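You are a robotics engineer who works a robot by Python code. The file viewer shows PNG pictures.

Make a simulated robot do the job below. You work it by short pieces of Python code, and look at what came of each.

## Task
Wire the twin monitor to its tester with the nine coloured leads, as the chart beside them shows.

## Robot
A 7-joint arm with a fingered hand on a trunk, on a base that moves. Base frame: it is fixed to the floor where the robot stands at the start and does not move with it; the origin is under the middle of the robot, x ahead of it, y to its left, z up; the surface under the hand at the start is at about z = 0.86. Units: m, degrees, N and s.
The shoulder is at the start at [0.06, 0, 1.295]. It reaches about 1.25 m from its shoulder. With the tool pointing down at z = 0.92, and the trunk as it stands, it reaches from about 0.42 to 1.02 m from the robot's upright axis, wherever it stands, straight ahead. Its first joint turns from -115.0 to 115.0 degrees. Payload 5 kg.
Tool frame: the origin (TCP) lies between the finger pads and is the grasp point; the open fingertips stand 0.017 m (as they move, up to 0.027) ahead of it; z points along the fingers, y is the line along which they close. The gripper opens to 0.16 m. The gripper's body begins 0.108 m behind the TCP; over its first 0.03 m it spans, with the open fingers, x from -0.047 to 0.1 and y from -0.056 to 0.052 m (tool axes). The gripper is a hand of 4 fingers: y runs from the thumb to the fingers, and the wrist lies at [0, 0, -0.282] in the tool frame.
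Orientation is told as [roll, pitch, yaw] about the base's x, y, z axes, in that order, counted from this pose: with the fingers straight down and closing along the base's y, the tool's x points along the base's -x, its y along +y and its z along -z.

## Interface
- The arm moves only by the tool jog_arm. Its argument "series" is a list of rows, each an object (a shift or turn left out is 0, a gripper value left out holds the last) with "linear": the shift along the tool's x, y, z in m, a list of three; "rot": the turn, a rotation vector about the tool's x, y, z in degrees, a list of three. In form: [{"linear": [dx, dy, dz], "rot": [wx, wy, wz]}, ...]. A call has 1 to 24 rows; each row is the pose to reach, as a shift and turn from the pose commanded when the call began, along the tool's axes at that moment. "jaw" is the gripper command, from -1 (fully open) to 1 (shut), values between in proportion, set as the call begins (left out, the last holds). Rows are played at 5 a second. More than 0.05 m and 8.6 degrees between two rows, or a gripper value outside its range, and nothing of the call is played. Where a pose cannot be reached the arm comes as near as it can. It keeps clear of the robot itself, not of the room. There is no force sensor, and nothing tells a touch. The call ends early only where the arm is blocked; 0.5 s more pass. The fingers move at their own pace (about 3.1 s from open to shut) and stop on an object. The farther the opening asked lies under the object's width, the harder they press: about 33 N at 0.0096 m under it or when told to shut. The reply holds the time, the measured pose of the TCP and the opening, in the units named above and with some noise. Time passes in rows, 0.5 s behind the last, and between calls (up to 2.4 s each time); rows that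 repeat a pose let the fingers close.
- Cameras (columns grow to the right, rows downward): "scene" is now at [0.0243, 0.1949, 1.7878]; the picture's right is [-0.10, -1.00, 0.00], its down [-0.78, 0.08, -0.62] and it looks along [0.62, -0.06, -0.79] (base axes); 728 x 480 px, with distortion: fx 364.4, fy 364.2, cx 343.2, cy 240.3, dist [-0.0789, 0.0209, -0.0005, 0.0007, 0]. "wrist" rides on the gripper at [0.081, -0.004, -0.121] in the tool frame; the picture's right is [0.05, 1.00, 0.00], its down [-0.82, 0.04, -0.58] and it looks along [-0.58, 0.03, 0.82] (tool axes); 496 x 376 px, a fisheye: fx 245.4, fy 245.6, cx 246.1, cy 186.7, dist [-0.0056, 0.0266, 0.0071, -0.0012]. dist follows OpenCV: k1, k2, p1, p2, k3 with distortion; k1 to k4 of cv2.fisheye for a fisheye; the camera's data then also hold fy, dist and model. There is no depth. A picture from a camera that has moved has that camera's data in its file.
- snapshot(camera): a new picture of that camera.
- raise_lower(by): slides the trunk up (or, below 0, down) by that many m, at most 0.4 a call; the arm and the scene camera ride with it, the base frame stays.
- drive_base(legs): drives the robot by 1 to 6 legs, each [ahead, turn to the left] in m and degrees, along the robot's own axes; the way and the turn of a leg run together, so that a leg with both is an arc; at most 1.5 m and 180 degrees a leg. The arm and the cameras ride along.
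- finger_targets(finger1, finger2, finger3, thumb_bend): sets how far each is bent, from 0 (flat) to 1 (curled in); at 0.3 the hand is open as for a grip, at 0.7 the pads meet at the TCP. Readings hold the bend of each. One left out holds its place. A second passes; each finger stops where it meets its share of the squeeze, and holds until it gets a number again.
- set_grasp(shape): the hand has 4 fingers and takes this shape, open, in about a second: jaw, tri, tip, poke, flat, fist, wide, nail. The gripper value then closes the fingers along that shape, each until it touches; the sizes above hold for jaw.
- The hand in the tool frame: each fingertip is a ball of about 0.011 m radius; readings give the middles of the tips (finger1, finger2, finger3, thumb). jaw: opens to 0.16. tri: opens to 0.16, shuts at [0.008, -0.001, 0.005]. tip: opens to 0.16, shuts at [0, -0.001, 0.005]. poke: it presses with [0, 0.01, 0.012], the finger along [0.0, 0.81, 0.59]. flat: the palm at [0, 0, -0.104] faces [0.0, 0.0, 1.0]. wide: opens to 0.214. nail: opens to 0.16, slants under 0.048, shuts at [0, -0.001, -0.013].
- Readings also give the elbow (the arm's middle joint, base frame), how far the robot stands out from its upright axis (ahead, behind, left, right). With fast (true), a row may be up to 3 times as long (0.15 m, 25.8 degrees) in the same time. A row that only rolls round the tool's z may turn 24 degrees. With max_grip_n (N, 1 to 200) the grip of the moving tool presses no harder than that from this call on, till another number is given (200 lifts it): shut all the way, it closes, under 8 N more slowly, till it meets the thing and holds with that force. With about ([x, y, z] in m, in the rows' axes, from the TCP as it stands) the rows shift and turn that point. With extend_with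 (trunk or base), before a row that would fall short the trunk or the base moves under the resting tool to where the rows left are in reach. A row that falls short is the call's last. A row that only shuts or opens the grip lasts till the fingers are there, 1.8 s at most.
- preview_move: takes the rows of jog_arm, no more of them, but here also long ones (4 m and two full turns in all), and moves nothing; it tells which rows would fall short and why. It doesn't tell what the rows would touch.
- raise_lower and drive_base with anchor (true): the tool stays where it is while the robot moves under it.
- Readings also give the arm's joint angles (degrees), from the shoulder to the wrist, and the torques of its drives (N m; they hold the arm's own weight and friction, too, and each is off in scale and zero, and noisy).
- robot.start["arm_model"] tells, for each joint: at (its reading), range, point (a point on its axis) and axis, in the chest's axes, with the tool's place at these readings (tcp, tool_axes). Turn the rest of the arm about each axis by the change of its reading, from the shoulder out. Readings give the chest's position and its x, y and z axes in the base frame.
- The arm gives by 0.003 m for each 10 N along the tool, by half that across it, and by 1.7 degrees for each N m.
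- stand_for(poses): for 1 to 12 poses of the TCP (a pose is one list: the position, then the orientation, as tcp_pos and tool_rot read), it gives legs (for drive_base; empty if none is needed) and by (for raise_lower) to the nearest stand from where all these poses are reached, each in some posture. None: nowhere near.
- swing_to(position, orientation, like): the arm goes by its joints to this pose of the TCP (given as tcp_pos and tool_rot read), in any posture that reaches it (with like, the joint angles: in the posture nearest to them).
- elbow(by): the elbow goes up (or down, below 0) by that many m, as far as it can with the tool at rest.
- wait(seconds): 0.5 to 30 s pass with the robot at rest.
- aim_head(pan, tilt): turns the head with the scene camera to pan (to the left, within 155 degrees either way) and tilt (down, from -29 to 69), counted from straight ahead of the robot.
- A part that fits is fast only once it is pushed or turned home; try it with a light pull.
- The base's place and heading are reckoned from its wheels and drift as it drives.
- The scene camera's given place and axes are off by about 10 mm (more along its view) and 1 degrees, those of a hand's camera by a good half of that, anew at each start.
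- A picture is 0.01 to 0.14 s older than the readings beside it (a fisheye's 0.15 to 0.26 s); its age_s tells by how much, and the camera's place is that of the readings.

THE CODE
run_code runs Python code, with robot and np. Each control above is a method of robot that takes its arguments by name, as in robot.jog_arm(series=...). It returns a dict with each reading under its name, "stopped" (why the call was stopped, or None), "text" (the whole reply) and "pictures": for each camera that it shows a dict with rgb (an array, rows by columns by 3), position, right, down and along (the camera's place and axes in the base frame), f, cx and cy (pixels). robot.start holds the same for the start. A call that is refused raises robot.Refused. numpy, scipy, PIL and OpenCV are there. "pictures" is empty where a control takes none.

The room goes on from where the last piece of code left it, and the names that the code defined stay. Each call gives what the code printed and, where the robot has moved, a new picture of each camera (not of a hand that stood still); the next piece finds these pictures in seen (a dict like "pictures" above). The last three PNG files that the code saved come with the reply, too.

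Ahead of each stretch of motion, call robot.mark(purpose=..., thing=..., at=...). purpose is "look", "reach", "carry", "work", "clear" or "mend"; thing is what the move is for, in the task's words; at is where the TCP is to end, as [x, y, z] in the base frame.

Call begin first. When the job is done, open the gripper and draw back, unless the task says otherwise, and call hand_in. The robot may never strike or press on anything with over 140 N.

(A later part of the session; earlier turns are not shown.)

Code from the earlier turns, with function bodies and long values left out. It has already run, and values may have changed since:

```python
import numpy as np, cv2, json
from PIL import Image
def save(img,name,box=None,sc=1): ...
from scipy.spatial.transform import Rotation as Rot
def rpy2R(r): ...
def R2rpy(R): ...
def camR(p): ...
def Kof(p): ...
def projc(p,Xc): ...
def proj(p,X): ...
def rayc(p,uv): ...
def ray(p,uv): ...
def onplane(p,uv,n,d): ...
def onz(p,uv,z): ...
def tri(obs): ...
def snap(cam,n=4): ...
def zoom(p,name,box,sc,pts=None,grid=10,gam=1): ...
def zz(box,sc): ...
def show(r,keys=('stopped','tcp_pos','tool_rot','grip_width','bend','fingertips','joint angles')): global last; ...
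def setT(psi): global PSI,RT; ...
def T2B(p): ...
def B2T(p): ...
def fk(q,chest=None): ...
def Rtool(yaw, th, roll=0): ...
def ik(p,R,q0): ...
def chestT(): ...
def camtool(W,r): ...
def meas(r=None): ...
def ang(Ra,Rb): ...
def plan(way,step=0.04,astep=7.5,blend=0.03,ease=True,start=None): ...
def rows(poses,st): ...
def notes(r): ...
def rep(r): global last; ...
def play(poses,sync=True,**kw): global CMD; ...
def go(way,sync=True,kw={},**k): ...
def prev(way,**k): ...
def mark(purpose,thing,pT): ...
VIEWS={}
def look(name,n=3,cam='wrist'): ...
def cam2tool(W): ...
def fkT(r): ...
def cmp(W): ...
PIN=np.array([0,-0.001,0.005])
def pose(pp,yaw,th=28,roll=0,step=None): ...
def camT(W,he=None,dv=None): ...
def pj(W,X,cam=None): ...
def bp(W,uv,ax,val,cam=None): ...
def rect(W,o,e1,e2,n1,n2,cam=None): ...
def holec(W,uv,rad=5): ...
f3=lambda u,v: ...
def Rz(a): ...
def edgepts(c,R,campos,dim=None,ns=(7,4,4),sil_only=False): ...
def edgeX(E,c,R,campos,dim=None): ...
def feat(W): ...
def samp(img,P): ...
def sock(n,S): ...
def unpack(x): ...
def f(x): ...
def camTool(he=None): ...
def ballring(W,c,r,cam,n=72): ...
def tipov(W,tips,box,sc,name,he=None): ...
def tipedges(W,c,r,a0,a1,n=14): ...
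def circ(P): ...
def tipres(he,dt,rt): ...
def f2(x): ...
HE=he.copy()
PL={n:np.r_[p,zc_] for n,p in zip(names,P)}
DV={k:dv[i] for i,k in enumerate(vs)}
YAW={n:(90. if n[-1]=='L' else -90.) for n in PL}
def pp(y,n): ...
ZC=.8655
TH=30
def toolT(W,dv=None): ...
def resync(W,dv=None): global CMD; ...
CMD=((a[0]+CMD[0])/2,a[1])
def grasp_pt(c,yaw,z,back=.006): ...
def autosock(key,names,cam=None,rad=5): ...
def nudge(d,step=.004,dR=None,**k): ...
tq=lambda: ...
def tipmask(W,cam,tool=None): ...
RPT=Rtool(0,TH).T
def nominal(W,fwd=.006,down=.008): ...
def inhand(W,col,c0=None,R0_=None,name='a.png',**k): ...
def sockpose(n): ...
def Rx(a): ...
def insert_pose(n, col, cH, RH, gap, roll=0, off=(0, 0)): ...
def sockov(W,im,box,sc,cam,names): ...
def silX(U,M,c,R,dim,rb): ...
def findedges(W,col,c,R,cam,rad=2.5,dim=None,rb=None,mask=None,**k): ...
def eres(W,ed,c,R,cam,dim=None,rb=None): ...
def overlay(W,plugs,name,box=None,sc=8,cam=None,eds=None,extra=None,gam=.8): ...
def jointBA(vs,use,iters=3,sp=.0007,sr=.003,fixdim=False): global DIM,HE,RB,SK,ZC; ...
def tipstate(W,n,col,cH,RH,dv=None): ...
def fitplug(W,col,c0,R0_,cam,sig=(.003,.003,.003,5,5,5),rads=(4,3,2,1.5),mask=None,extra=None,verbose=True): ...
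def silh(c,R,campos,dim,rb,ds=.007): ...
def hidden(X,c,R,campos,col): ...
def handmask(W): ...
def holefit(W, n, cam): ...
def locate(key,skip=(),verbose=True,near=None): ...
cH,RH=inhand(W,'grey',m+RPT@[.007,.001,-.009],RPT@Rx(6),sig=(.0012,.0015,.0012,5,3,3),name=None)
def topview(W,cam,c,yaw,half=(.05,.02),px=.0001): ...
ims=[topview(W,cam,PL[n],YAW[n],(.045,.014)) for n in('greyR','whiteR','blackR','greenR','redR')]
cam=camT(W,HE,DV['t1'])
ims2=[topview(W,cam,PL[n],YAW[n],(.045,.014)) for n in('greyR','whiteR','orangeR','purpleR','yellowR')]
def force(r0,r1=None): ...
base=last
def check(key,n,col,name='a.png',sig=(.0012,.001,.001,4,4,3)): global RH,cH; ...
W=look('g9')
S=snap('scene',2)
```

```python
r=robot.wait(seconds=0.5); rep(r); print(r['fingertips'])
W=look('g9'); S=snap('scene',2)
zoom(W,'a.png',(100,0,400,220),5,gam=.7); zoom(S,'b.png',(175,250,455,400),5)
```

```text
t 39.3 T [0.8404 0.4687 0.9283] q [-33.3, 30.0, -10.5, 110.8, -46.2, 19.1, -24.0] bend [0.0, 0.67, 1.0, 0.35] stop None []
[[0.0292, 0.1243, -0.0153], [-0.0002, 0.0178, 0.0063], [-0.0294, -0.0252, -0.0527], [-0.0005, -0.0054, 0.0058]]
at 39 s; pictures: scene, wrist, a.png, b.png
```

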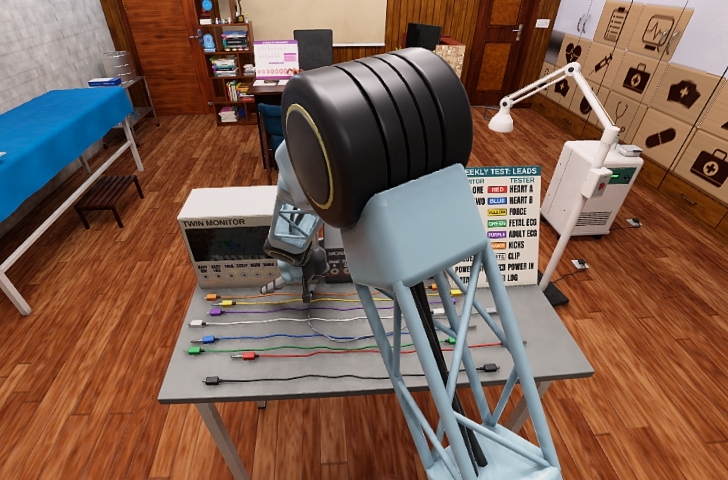

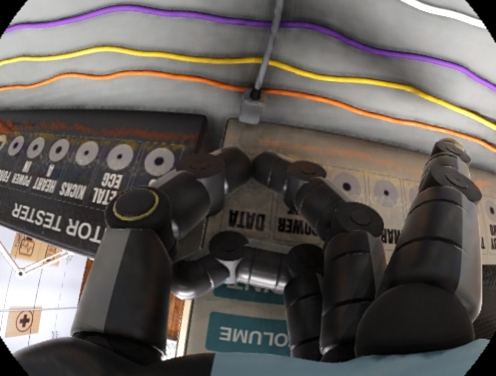

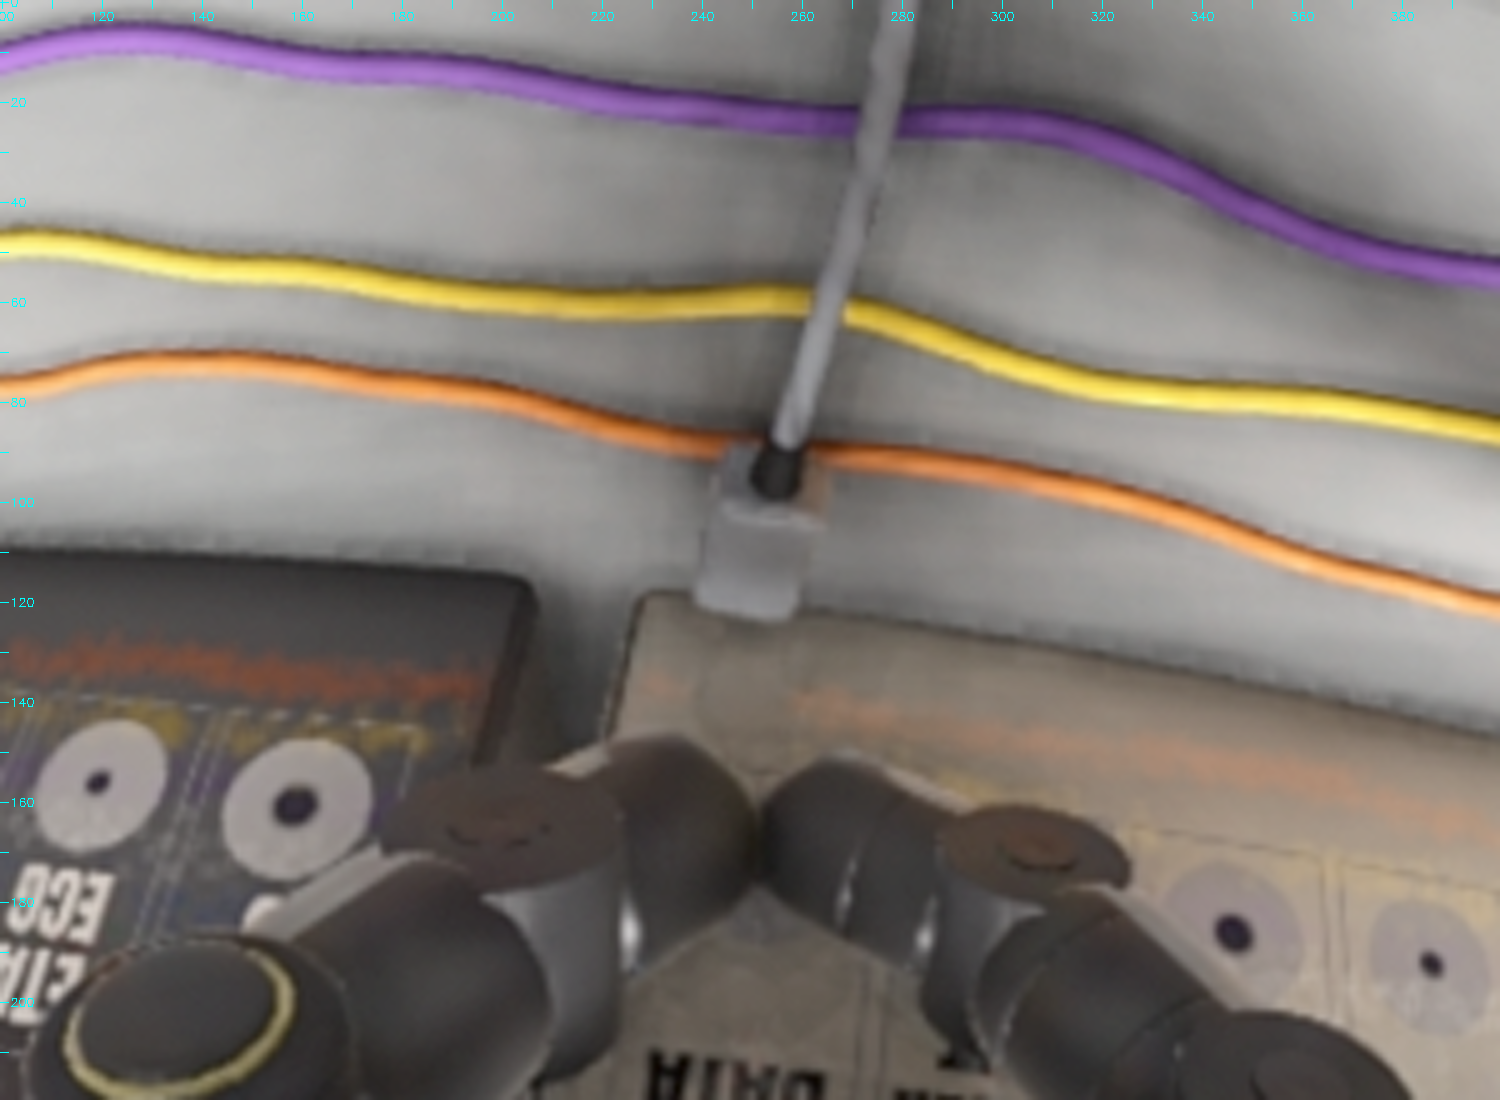

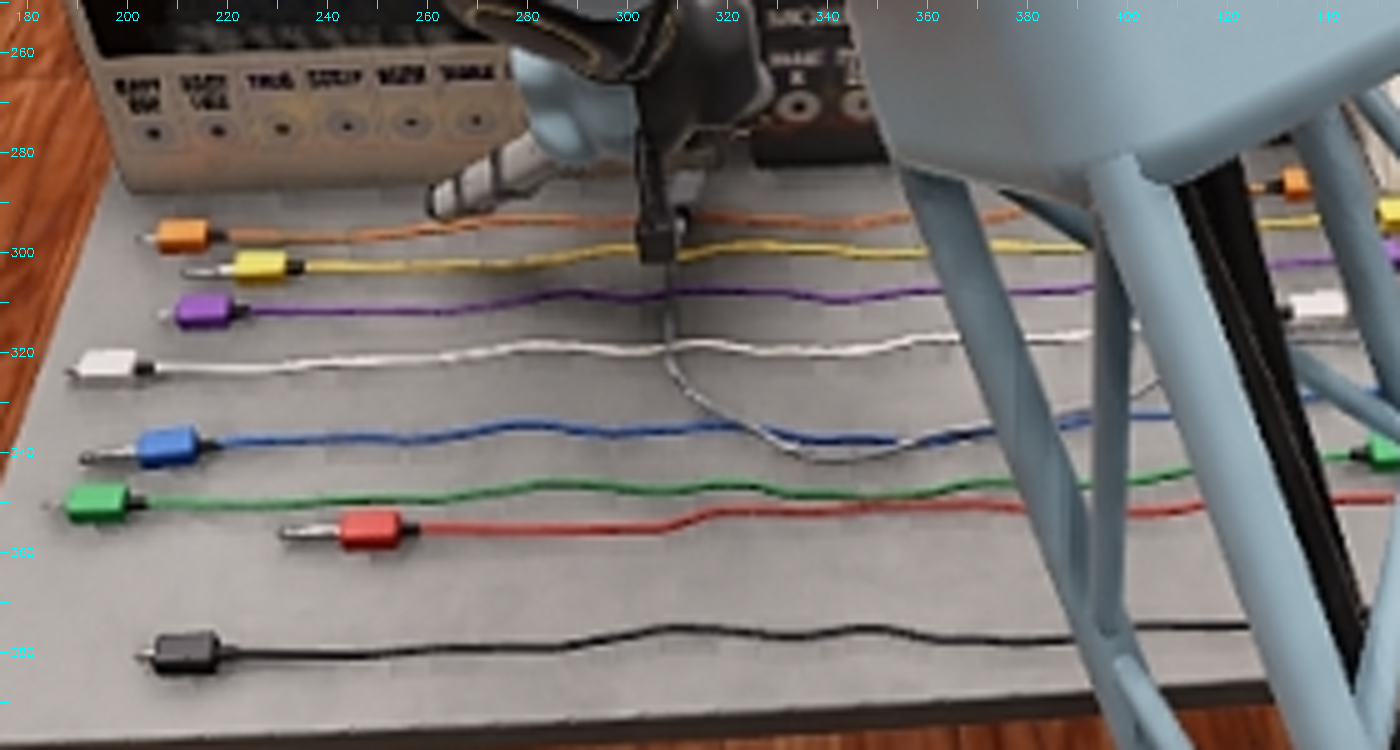

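```python
W=VIEWS['g9']; dv=locate('g9',skip=['M8']); cam=camT(W,HE,dv)
c0=bp(W,(251.5,106.5),2,.866,cam)[0]; print(c0)
c,R,ed=fitplug(W,'grey',c0,Rz(-5),cam,sig=(.003,.003,.0015,3,6,8),rads=(3,2,1.5)); print(c,Rot.from_matrix(R).as_euler('xyz',degrees=True))
overlay(W,[('grey',c,R)],'a.png',None,11,cam,[ed],gam=.7)
print('orange',bp(W,[(190,78),(200,79.5),(220,85),(235,88),(275,91.5),(290,93.5),(310,97.5)],2,.860,cam))
print('yellow',bp(W,[(200,59),(220,60),(240,59.5),(275,63.5),(290,69),(310,75)],2,.860,cam))
print('panel foot',bp(W,[(235,118),(270,121),(300,124)],2,.858,cam))
PL['greyL']=c; YAW['greyL']=np.degrees(np.arctan2(R[1,0],R[0,0]))
a=toolT(W,dv); print(a[0],(a[0]-CMD[0])*1000)
```

```text
locate ['M5', 'T0', 'T1', 'T2', 'T3', 'T4', 'T5'] dv [ 0.7  0.1 -0.1 -1.1 -0.7 -0.2] res px 0.06
[0.8528 0.4692 0.866 ]
fit grey n 36 res 0.15 d mm [-0.7 -0.2  0.6] deg [-3.7  4.1 -2.9] tip sd [1.2 0.3 0.8]
[0.852  0.469  0.8666] [-3.8065  4.0034 -8.0168]
orange [[0.8339 0.4229 0.86  ]
 [0.835  0.4304 0.86  ]
 [0.8392 0.4449 0.86  ]
 [0.841  0.4559 0.86  ]
 [0.8398 0.4849 0.86  ]
 [0.8396 0.4958 0.86  ]
 [0.8403 0.5107 0.86  ]]
yellow [[0.8157 0.4327 0.86  ]
 [0.8157 0.4463 0.86  ]
 [0.814  0.4595 0.86  ]
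 [0.8141 0.4821 0.86  ]
 [0.8169 0.4922 0.86  ]
 [0.8192 0.506  0.86  ]]
panel foot [[0.879  0.455  0.858 ]
 [0.8773 0.4849 0.858 ]
 [0.8754 0.5103 0.858 ]]
[0.8421 0.4692 0.9274] [-0.663   0.1198  0.6294]
at 39 s; pictures: a.png
```

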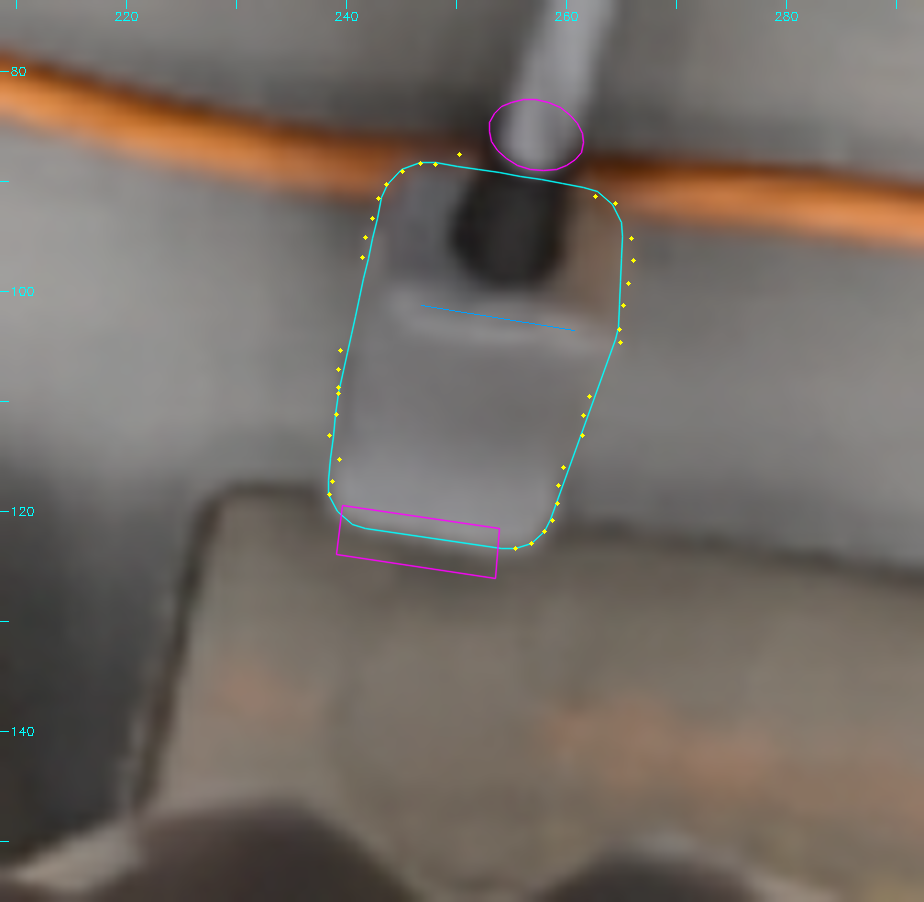

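```python
resync(W,dv)
p1=pose((0.8515,0.469,0.8705),-6,TH,2)
mark('mend','grey lead, left plug (pick it up again)',p1[0])
r=robot.finger_targets(finger2=.625,thumb_bend=.625); rep(r); print(r['fingertips'])
base=last
way=[pose((0.850,0.469,0.895),-6,TH,2,step=.012),pose((0.8515,0.469,0.880),-6,TH,2,step=.007)]
go(way,sync=False); base=last
W=look('g10'); dv=locate('g10'); a=toolT(W,dv); print('tool-CMD',((a[0]-CMD[0])*1000).round(1),'pinch',a[0]+a[1]@PIN); cam=camT(W,HE,dv)
c,R,ed=fitplug(W,'grey',c,R,cam,sig=(.002,.002,.0015,3,5,5),rads=(3,2,1.5),mask=tipmask(W,None)); print(c,Rot.from_matrix(R).as_euler('xyz',degrees=True))
overlay(W,[('grey',c,R)],'a.png',(170,100,320,210),9,cam,[ed],gam=.7)
```

```text
t 40.5 T [0.8404 0.4687 0.9283] q [-33.3, 30.0, -10.5, 110.8, -46.2, 19.1, -24.0] bend [0.0, 0.62, 1.0, 0.62] stop None []
[[0.0292, 0.1243, -0.0153], [-0.0006, 0.0258, 0.0058], [-0.0294, -0.0252, -0.0527], [0.0003, -0.0293, 0.0039]]
t 42.2 T [0.8487 0.4713 0.8876] q [-29.7, 33.2, -9.1, 111.0, -41.6, 11.6, -20.4] bend [0.0, 0.62, 1.0, 0.62] stop None []
   err mm [-0.4181  1.1724  3.2376] deg 0.49
locate ['M7', 'T3', 'T4'] dv [ 0.3  0.1 -0.8  0.2  2.   1.2] res px 0.07
tool-CMD [1.1 0.  1.5] pinch [0.8526 0.469  0.8814]
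fit grey n 57 res 0.13 d mm [-2.4 -0.2  1.9] deg [ 1.1  2.6 -0.1] tip sd [0.9 0.1 0.3]
[0.8498 0.4693 0.8688] [-2.7163  6.6368 -8.3134]
at 42 s; pictures: scene, wrist, a.png
```

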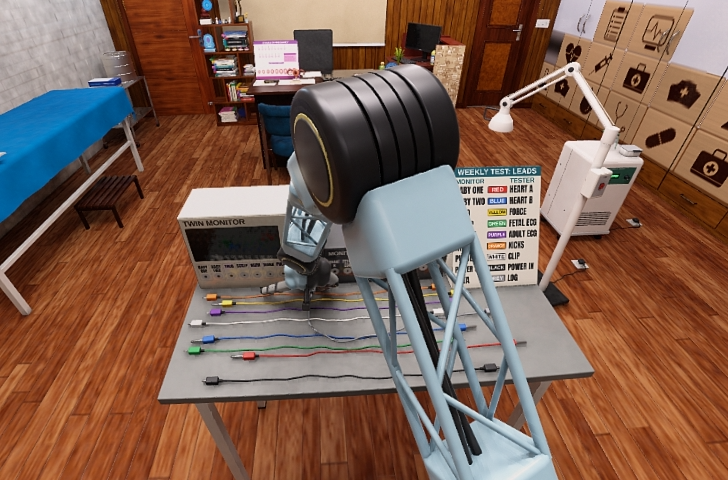

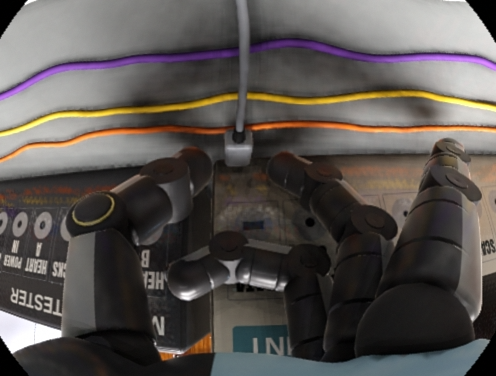

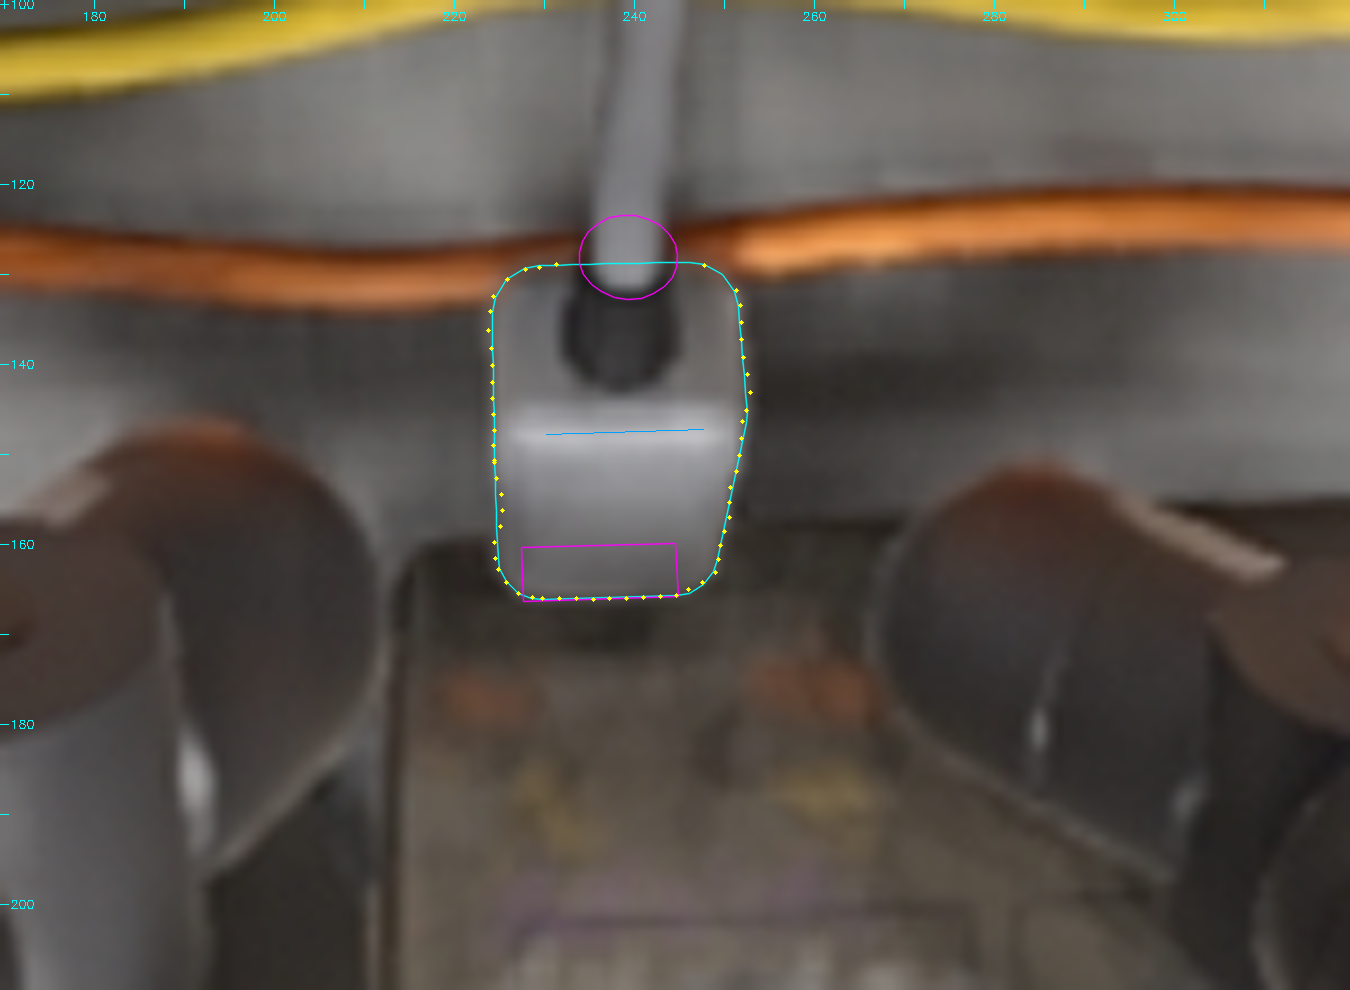

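```python
p0=CMD[0].copy()
go([(p0+[-.001,0,-.0125],CMD[1],.004),(p0+[-.005,0,-.0135],CMD[1],.003)],sync=False,ease=False); force(base)
W=look('g11'); dv=locate('g11'); a=toolT(W,dv); print('tool-CMD',((a[0]-CMD[0])*1000).round(1),'pinch',a[0]+a[1]@PIN,last['fingertips'])
r=robot.finger_targets(finger2=.72,thumb_bend=.70); rep(r); print(r['fingertips']); force(base)
W=look('g12'); dv=locate('g12'); a=toolT(W,dv); print('tool-CMD',((a[0]-CMD[0])*1000).round(1),'pinch',a[0]+a[1]@PIN)
Image.fromarray(np.vstack([zoom(VIEWS[k],None,(150,110,350,210),7,gam=.7) for k in('g11','g12')])).save('a.png')
```

```text
t 43.7 T [0.8453 0.4698 0.8815] q [-32.5, 33.9, -12.2, 111.6, -42.6, 10.2, -18.7] bend [0.0, 0.62, 1.0, 0.63] stop None []
   err mm [ 1.1992 -0.3303 10.6376] deg 0.84
   force on hand (u,v,z) N [ 9.2  2.9 10.5]
locate ['M7', 'T3', 'T4'] dv [ 1.4 -1.3 -0.8  1.2  1.3  0. ] res px 0.08
tool-CMD [ 3.3 -0.3  8.4] pinch [0.8499 0.4687 0.8749] [[0.0292, 0.1243, -0.0153], [-0.0006, 0.0258, 0.0058], [-0.0294, -0.0252, -0.0527], [0.0003, -0.028, 0.005]]
t 44.7 T [0.844  0.4669 0.8829] q [-32.8, 33.7, -12.5, 111.7, -42.6, 10.7, -18.6] bend [0.0, 0.69, 1.0, 0.68] stop None []
[[0.0292, 0.1243, -0.0153], [0.0002, 0.0129, 0.0062], [-0.0294, -0.0252, -0.0527], [-0.001, -0.0219, 0.0075]]
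   force on hand (u,v,z) N [ 2.4 -7.2 17.9]
locate ['T3', 'T4'] dv [ 0.2  0.3 -0.6  1.9  1.7  1.4] res px 0.08
tool-CMD [ 1.2 -2.8 11.2] pinch [0.8477 0.4661 0.8777]
at 45 s; pictures: scene, wrist, a.png
```

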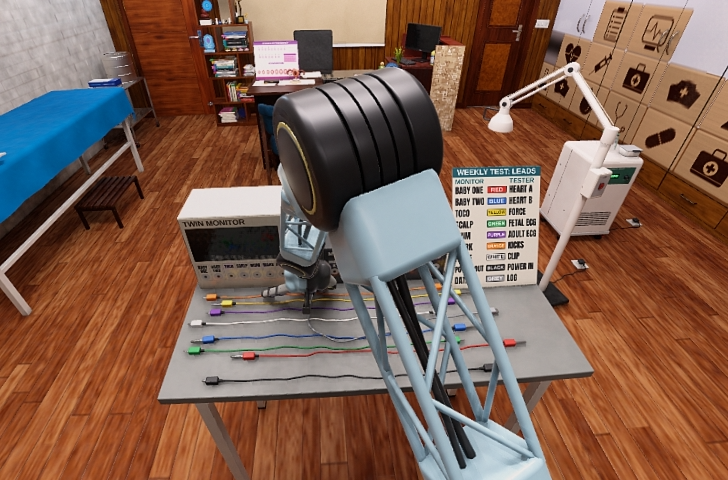

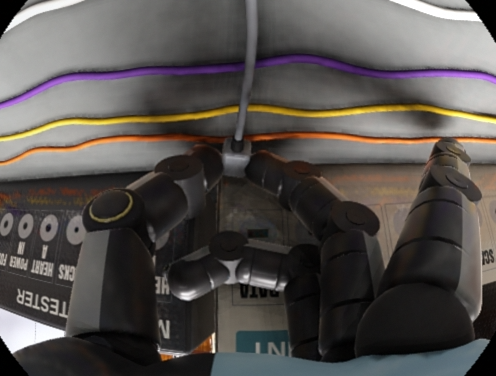

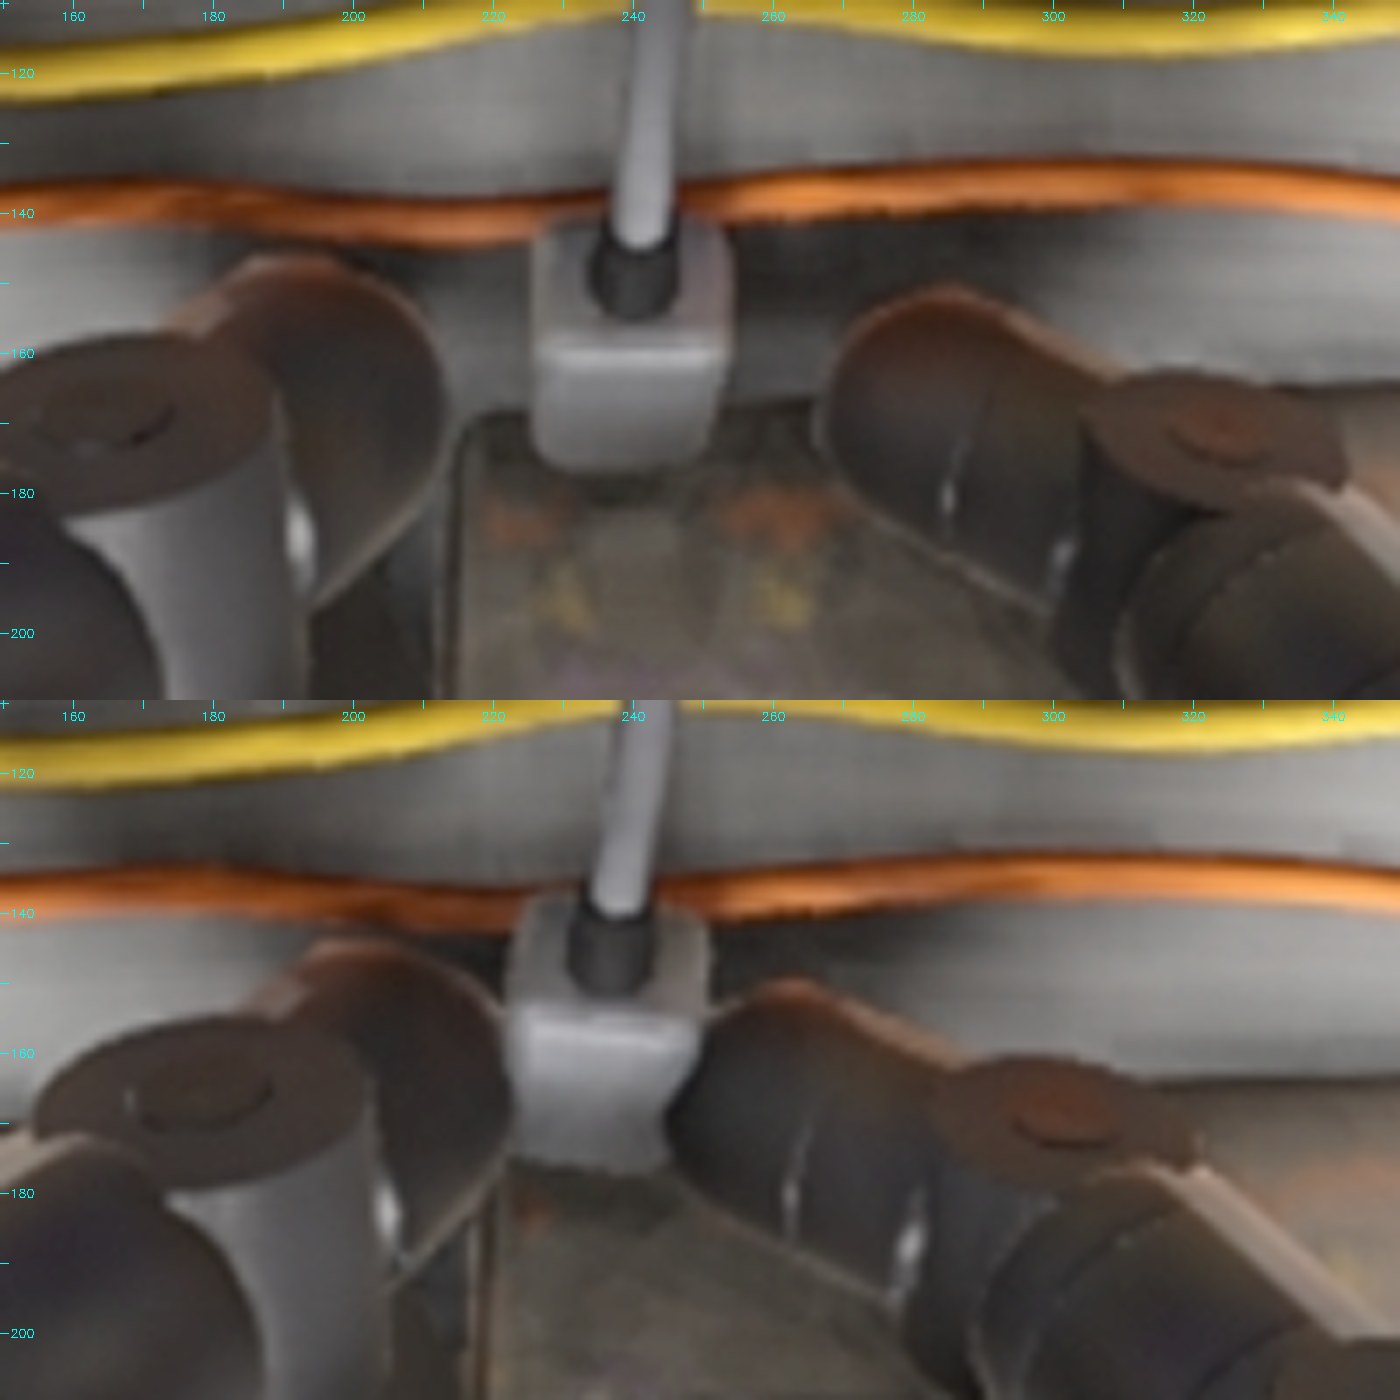

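```python
def cordpts(W,col,xs,yr):
    lab=feat(W); ch={'yellow':lab[...,2]-np.abs(lab[...,1]),'purple':lab[...,1]-lab[...,2],'orange':lab[...,1]+lab[...,2]*.3}[col]; out=[]
    for x in xs:
        v=ch[yr[0]:yr[1],x-1:x+2].mean(1); j=v.argmax(); lo=max(0,j-10); w=np.clip(v[lo:j+11]/v[j]-.3,0,.3)
        if v[j]>25: out.append((x,yr[0]+lo+(w*np.arange(len(w))).sum()/w.sum(),(v[lo:j+11]>.5*v[j]).sum()))
    return np.array(out)
for col in('yellow','purple'):
    A={k:cordpts(VIEWS[k],col,list(range(90,225,4))+list(range(300,400,4)),(0,135)) for k in('g6','g9','g10','g11','m1')}
    for z in(.858,.860,.862,.864,.866):
        P={k:bp(VIEWS[k],A[k][:,:2],2,z,camT(VIEWS[k],HE,DV[k])) for k in A}; vv=np.r_[np.linspace(.39,.45,12),np.linspace(.53,.56,6)]
        print(col,z,{k:round(float(np.mean(np.interp(vv,P[k][:,1],P[k][:,0])))*1000,1) for k in P})
    print('width px',{k:np.median(A[k][:,2]) for k in A})
zoom(VIEWS['g5'],'a.png',(190,130,310,200),13,gam=.5)
zoom(VIEWS['g1'],'b.png',(150,240,230,310),13,gam=.5)
```

```text
yellow 0.858 {'g6': 816.3, 'g9': 815.6, 'g10': 816.8, 'g11': 817.0, 'm1': 815.4}
yellow 0.86 {'g6': 814.2, 'g9': 813.9, 'g10': 814.6, 'g11': 814.5, 'm1': 813.8}
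yellow 0.862 {'g6': 812.1, 'g9': 812.3, 'g10': 812.5, 'g11': 812.1, 'm1': 812.2}
yellow 0.864 {'g6': 810.1, 'g9': 810.6, 'g10': 810.4, 'g11': 809.7, 'm1': 810.6}
yellow 0.866 {'g6': 808.0, 'g9': 808.9, 'g10': 808.2, 'g11': 807.3, 'm1': 809.0}
width px {'g6': np.float64(5.0), 'g9': np.float64(5.0), 'g10': np.float64(6.0), 'g11': np.float64(6.0), 'm1': np.float64(4.0)}
purple 0.858 {'g6': 784.8, 'g9': 783.7, 'g10': 784.9, 'g11': 785.0, 'm1': 784.4}
purple 0.86 {'g6': 783.1, 'g9': 782.6, 'g10': 783.5, 'g11': 783.4, 'm1': 783.1}
purple 0.862 {'g6': 781.5, 'g9': 781.4, 'g10': 782.2, 'g11': 781.8, 'm1': 781.7}
purple 0.864 {'g6': 779.9, 'g9': 780.2, 'g10': 780.8, 'g11': 780.3, 'm1': 780.4}
purple 0.866 {'g6': 778.3, 'g9': 779.0, 'g10': 779.4, 'g11': 778.7, 'm1': 779.1}
width px {'g6': np.float64(5.0), 'g9': np.float64(6.0), 'g10': np.float64(8.0), 'g11': np.float64(8.0), 'm1': np.float64(4.0)}
at 45 s; pictures: a.png, b.png
```

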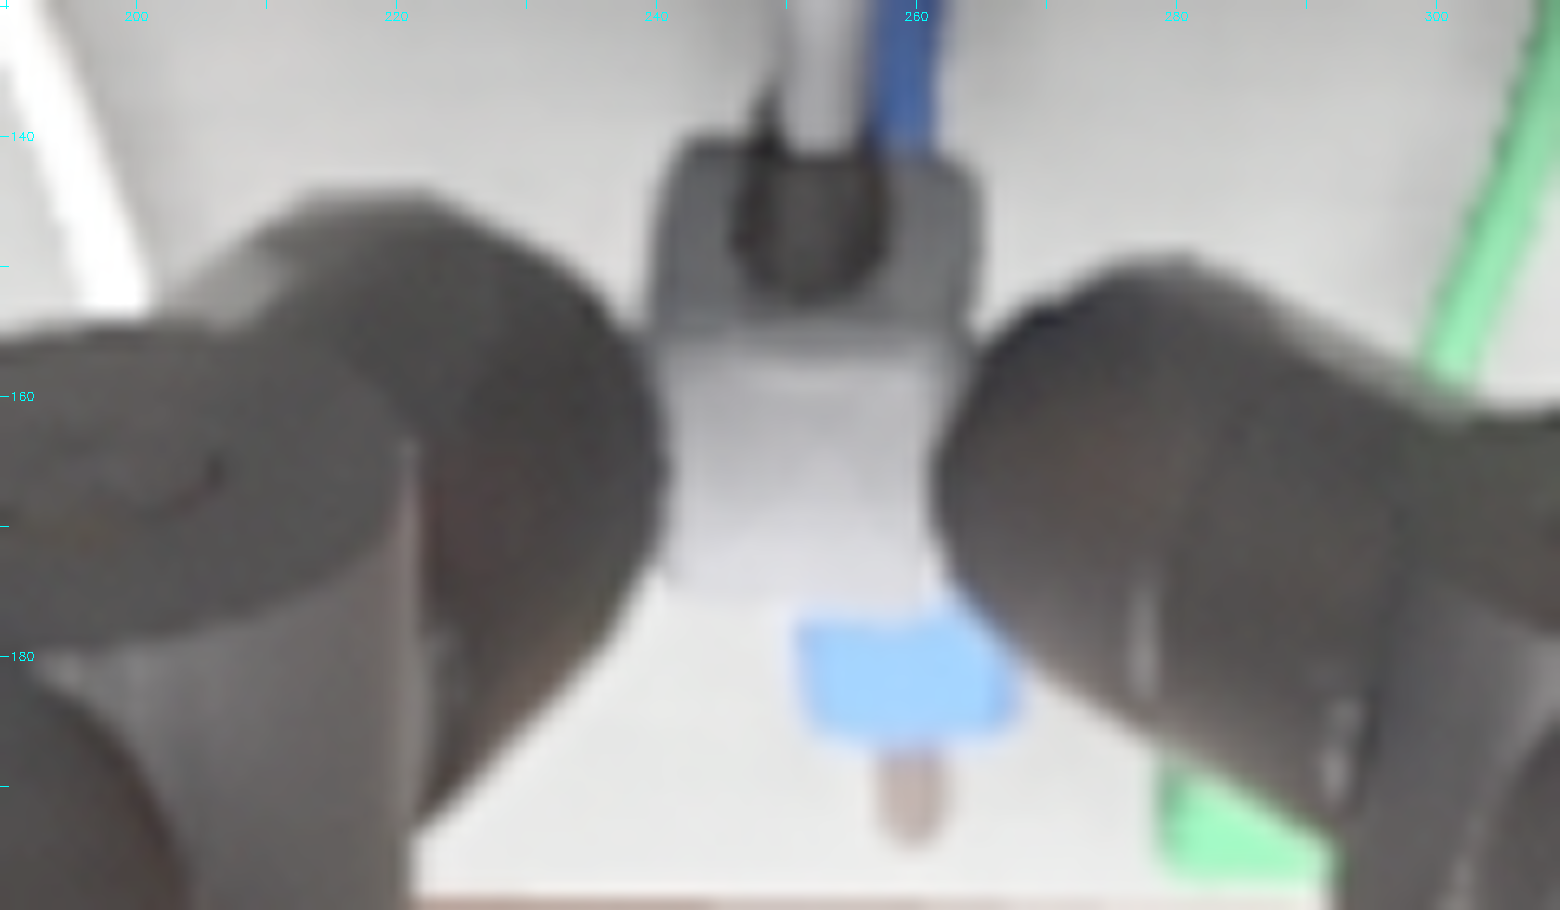

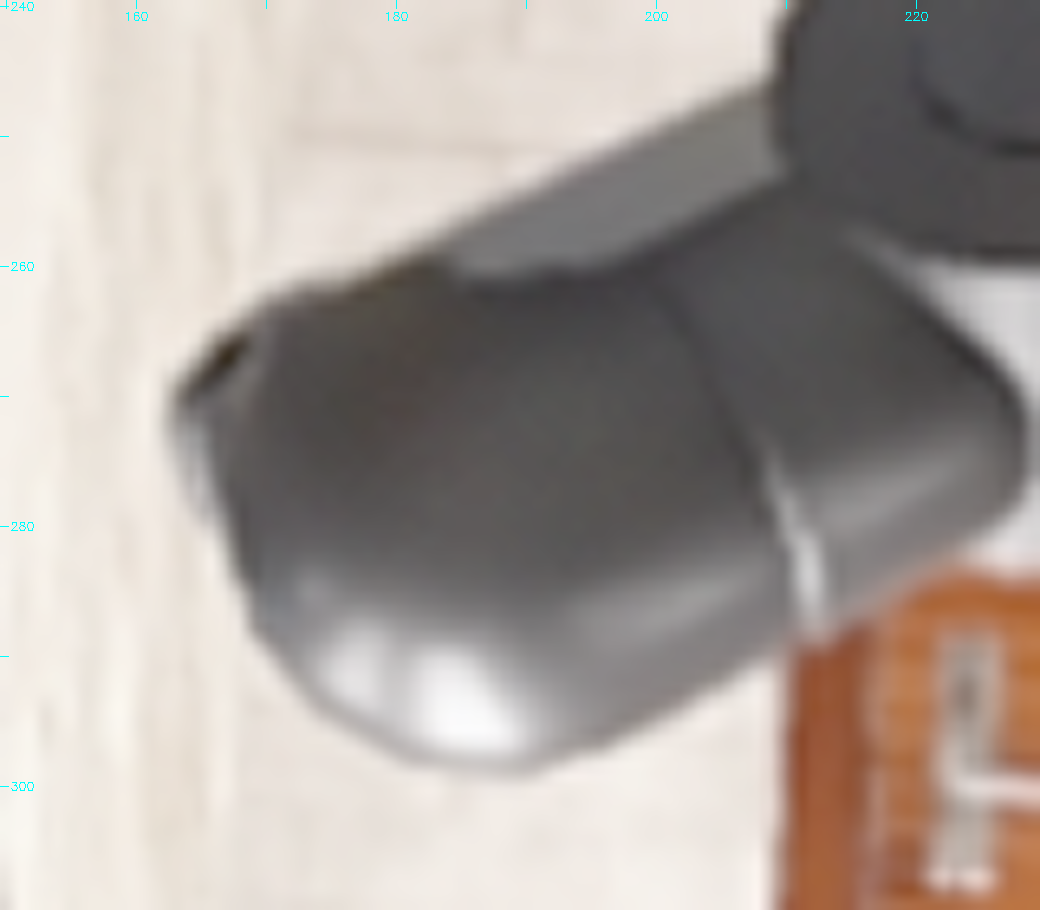

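```python
ZT=.8605
W=VIEWS['g12']; T=np.array(W['rd']['fingertips']); m=(T[1]+T[3])/2
cH,RH=inhand(W,'grey',m+RPT@[.003,.001,-.008],RPT@Rot.from_euler('y',6,degrees=True).as_matrix(),sig=(.002,.002,.002,6,4,4),name='b.png')
mark('mend','grey lead, left plug to DATA',CMD[0]+[-.006,0,.03])
go([(CMD[0]+[.001,-.001,.013],CMD[1],.006),(CMD[0]+[-.006,0,.026],CMD[1],.006)],sync=False,kw=dict(max_grip_n=12)); force(base)
W=look('g13'); dv=locate('g13'); T=np.array(W['rd']['fingertips']); print(T[1],T[3]); m1=(T[1]+T[3])/2
cH,RH=inhand(W,'grey',cH+m1-m,RH,sig=(.002,.002,.002,8,5,4)); tipstate(W,'M8','grey',cH,RH,dv)
```

```text
fit grey n 35 res 0.23 d mm [-4.9  0.9  1.9] deg [ 4.2 -4.6 -2.9] tip sd [1.  1.1 0.3]
  centre from pinch (plug axes) mm [-1.6776  1.4208 -5.76  ] roll,pitch,yaw vs nominal [ 4.   1.5 -3.1]
t 46.7 T [0.8366 0.4699 0.8981] q [-30.3, 31.3, -9.2, 112.5, -41.5, 12.1, -20.3] bend [0.0, 0.7, 1.0, 0.68] stop None []
   err mm [-1.5199 -0.1682  1.2376] deg 0.57
   force on hand (u,v,z) N [-0.3  0.2 -0.4]
locate ['M5', 'M8', 'T3', 'T4', 'T5'] dv [-0.3 -1.   0.3 -1.7 -0.7  0.9] res px 0.16
[0.     0.0113 0.006 ] [-0.0006 -0.0232  0.0082]
fit grey n 30 res 0.14 d mm [ 1.2 -0.4 -0.3] deg [5.2 0.9 1.3] tip sd [1.4 0.9 0.5]
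  centre from pinch (plug axes) mm [-0.391   0.4968 -6.119 ] roll,pitch,yaw vs nominal [ 9.2  2.2 -1.7]
tip - socket (in,left,up) mm [ -8.8 -14.2 -26.3] roll,pitch,yaw [11.5  2.3 -7.3] body gap 17.8
at 47 s; pictures: scene, wrist, b.png, a.png
```

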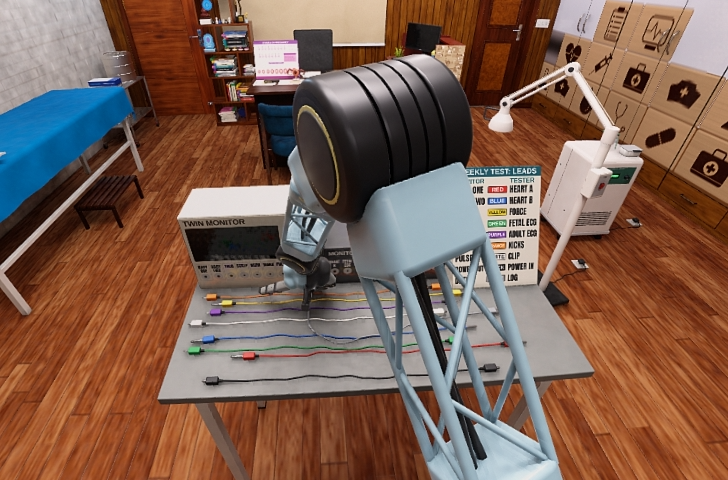

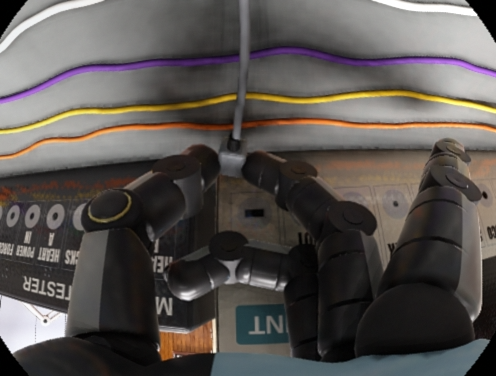

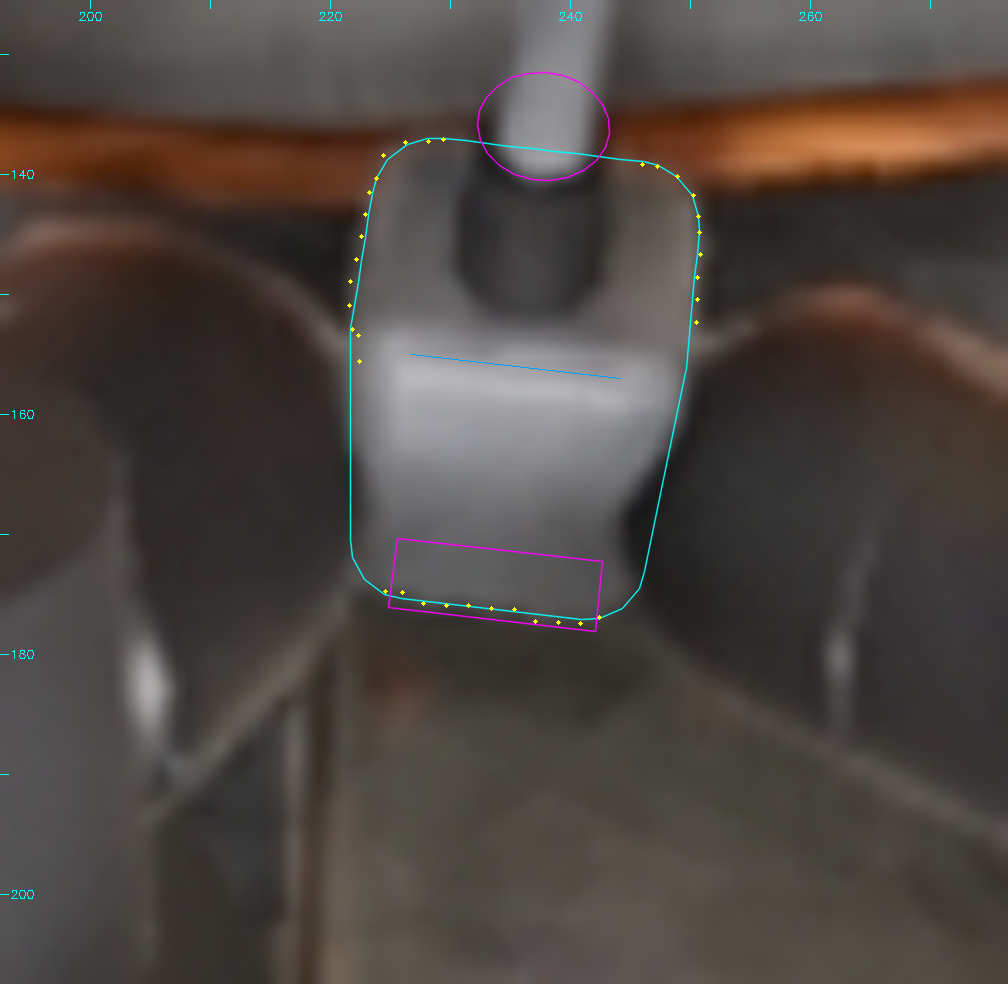

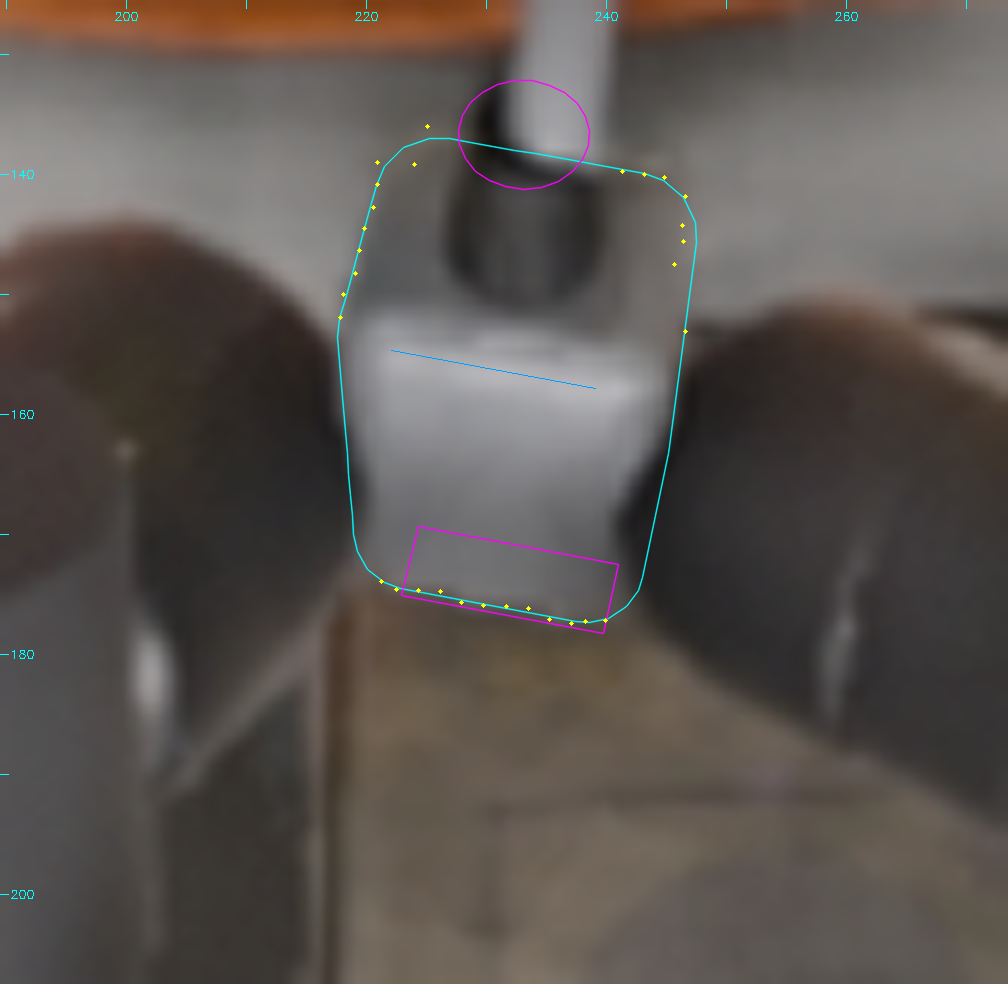

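```python
resync(W,dv)
tgt=insert_pose('M8','grey',cH,RH,.004); mid=insert_pose('M8','grey',cH,RH,.009)
mark('carry','grey lead, left plug to DATA',tgt[0])
go([(mid[0],mid[1],.012),(tgt[0],tgt[1],.004)],sync=False); base=last
d,e=check('g14','M8','grey',sig=(.0015,.0015,.0015,6,4,3))
```

```text
t 48.2 T [0.8407 0.4827 0.9229] q [-34.5, 31.1, -9.9, 110.0, -50.4, 20.6, -21.6] bend [0.0, 0.7, 1.0, 0.68] stop None []
   err mm [-1.304   0.0833  1.0001] deg 0.2
locate ['M4', 'T0', 'T1', 'T2', 'T3', 'T4'] dv [-0.9 -0.7 -0.9  2.1  3.7 -0.7] res px 0.08
tool-CMD [-1.1  1.5 -0. ] 0.52 tips [0.0, 0.0113, 0.006] [-0.0006, -0.0232, 0.0082]
fit grey n 32 res 0.14 d mm [ 1.4 -0.3 -0.6] deg [-1.4 -0.7 -1.2] tip sd [1.2 0.6 0.4]
  centre from pinch (plug axes) mm [ 0.9161  0.3928 -6.7682] roll,pitch,yaw vs nominal [ 7.8  1.7 -3. ]
tip - socket (in,left,up) mm [-3.9  0.7 -0.6] roll,pitch,yaw [-1.3 -0.2 -1.2] body gap 12.9
at 48 s; pictures: scene, wrist, a.png
```

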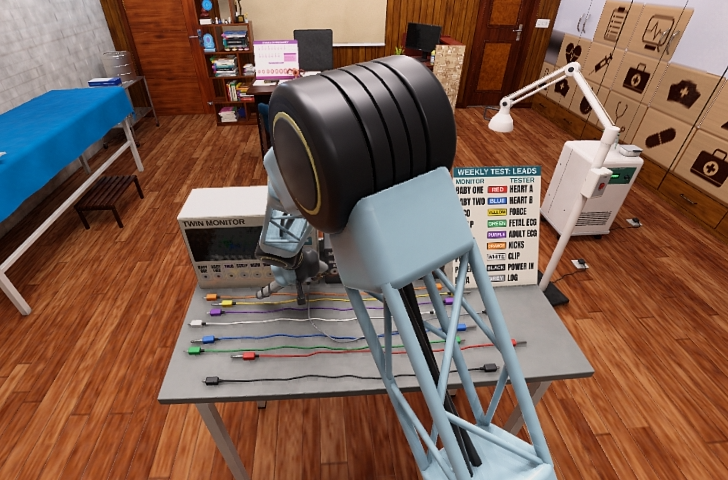

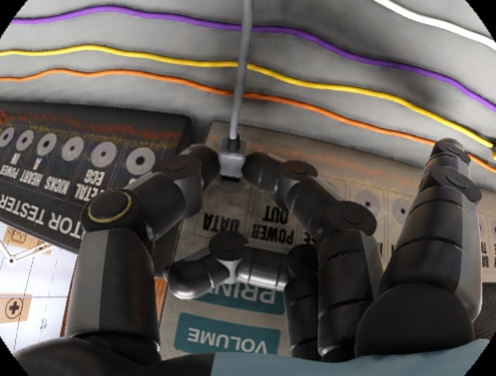

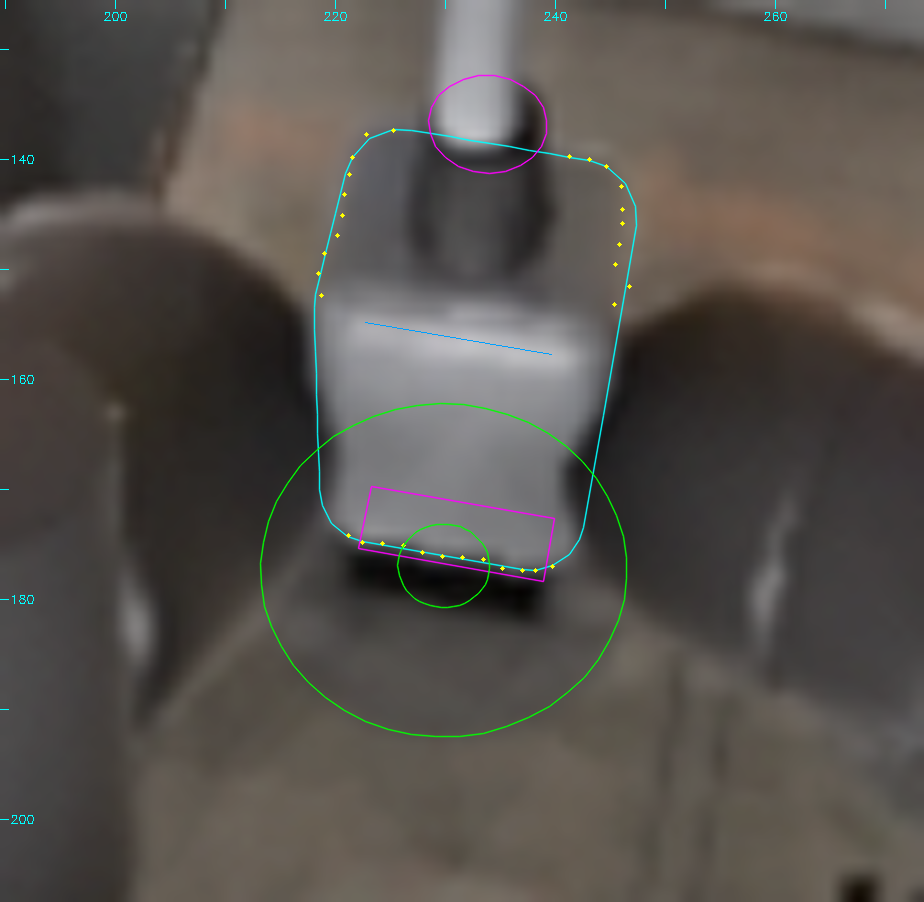

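```python
mark('work','grey lead, left plug into DATA',CMD[0]+[.014,-.0005,.0006])
go([(CMD[0]+[.001,-.0005,.0007],CMD[1],.002),(CMD[0]+[.009,-.0005,.0007],CMD[1],.003)],sync=False,ease=False); force(base)
d,e=check('g15','M8','grey',sig=(.0015,.0015,.0015,6,4,3))
```

```text
t 49.5 T [0.849  0.4829 0.9239] q [-33.4, 31.6, -9.1, 108.9, -49.6, 21.0, -22.9] bend [0.0, 0.7, 1.0, 0.68] stop None []
   err mm [-2.0237  0.8767  1.3001] deg 0.3
   force on hand (u,v,z) N [-3.5 -0.5  0.4]
locate ['M5', 'T0', 'T1', 'T2', 'T3', 'T4'] dv [ 0.3 -0.1  0.3 -0.7 -1.1  1. ] res px 0.02
tool-CMD [-0.9  0.7  0.2] 0.27 tips [0.0, 0.0113, 0.006] [-0.0006, -0.0232, 0.0082]
fit grey n 29 res 0.14 d mm [-0.9  0.1  0.1] deg [0.5 2.8 2.5] tip sd [1.1 0.9 0.4]
  centre from pinch (plug axes) mm [ 0.3476  0.4144 -6.6715] roll,pitch,yaw vs nominal [ 8.5  4.1 -0.1]
tip - socket (in,left,up) mm [ 4.5  0.7 -0.6] roll,pitch,yaw [-0.8  2.3  1.4] body gap 4.5
at 50 s; pictures: scene, wrist, a.png
```

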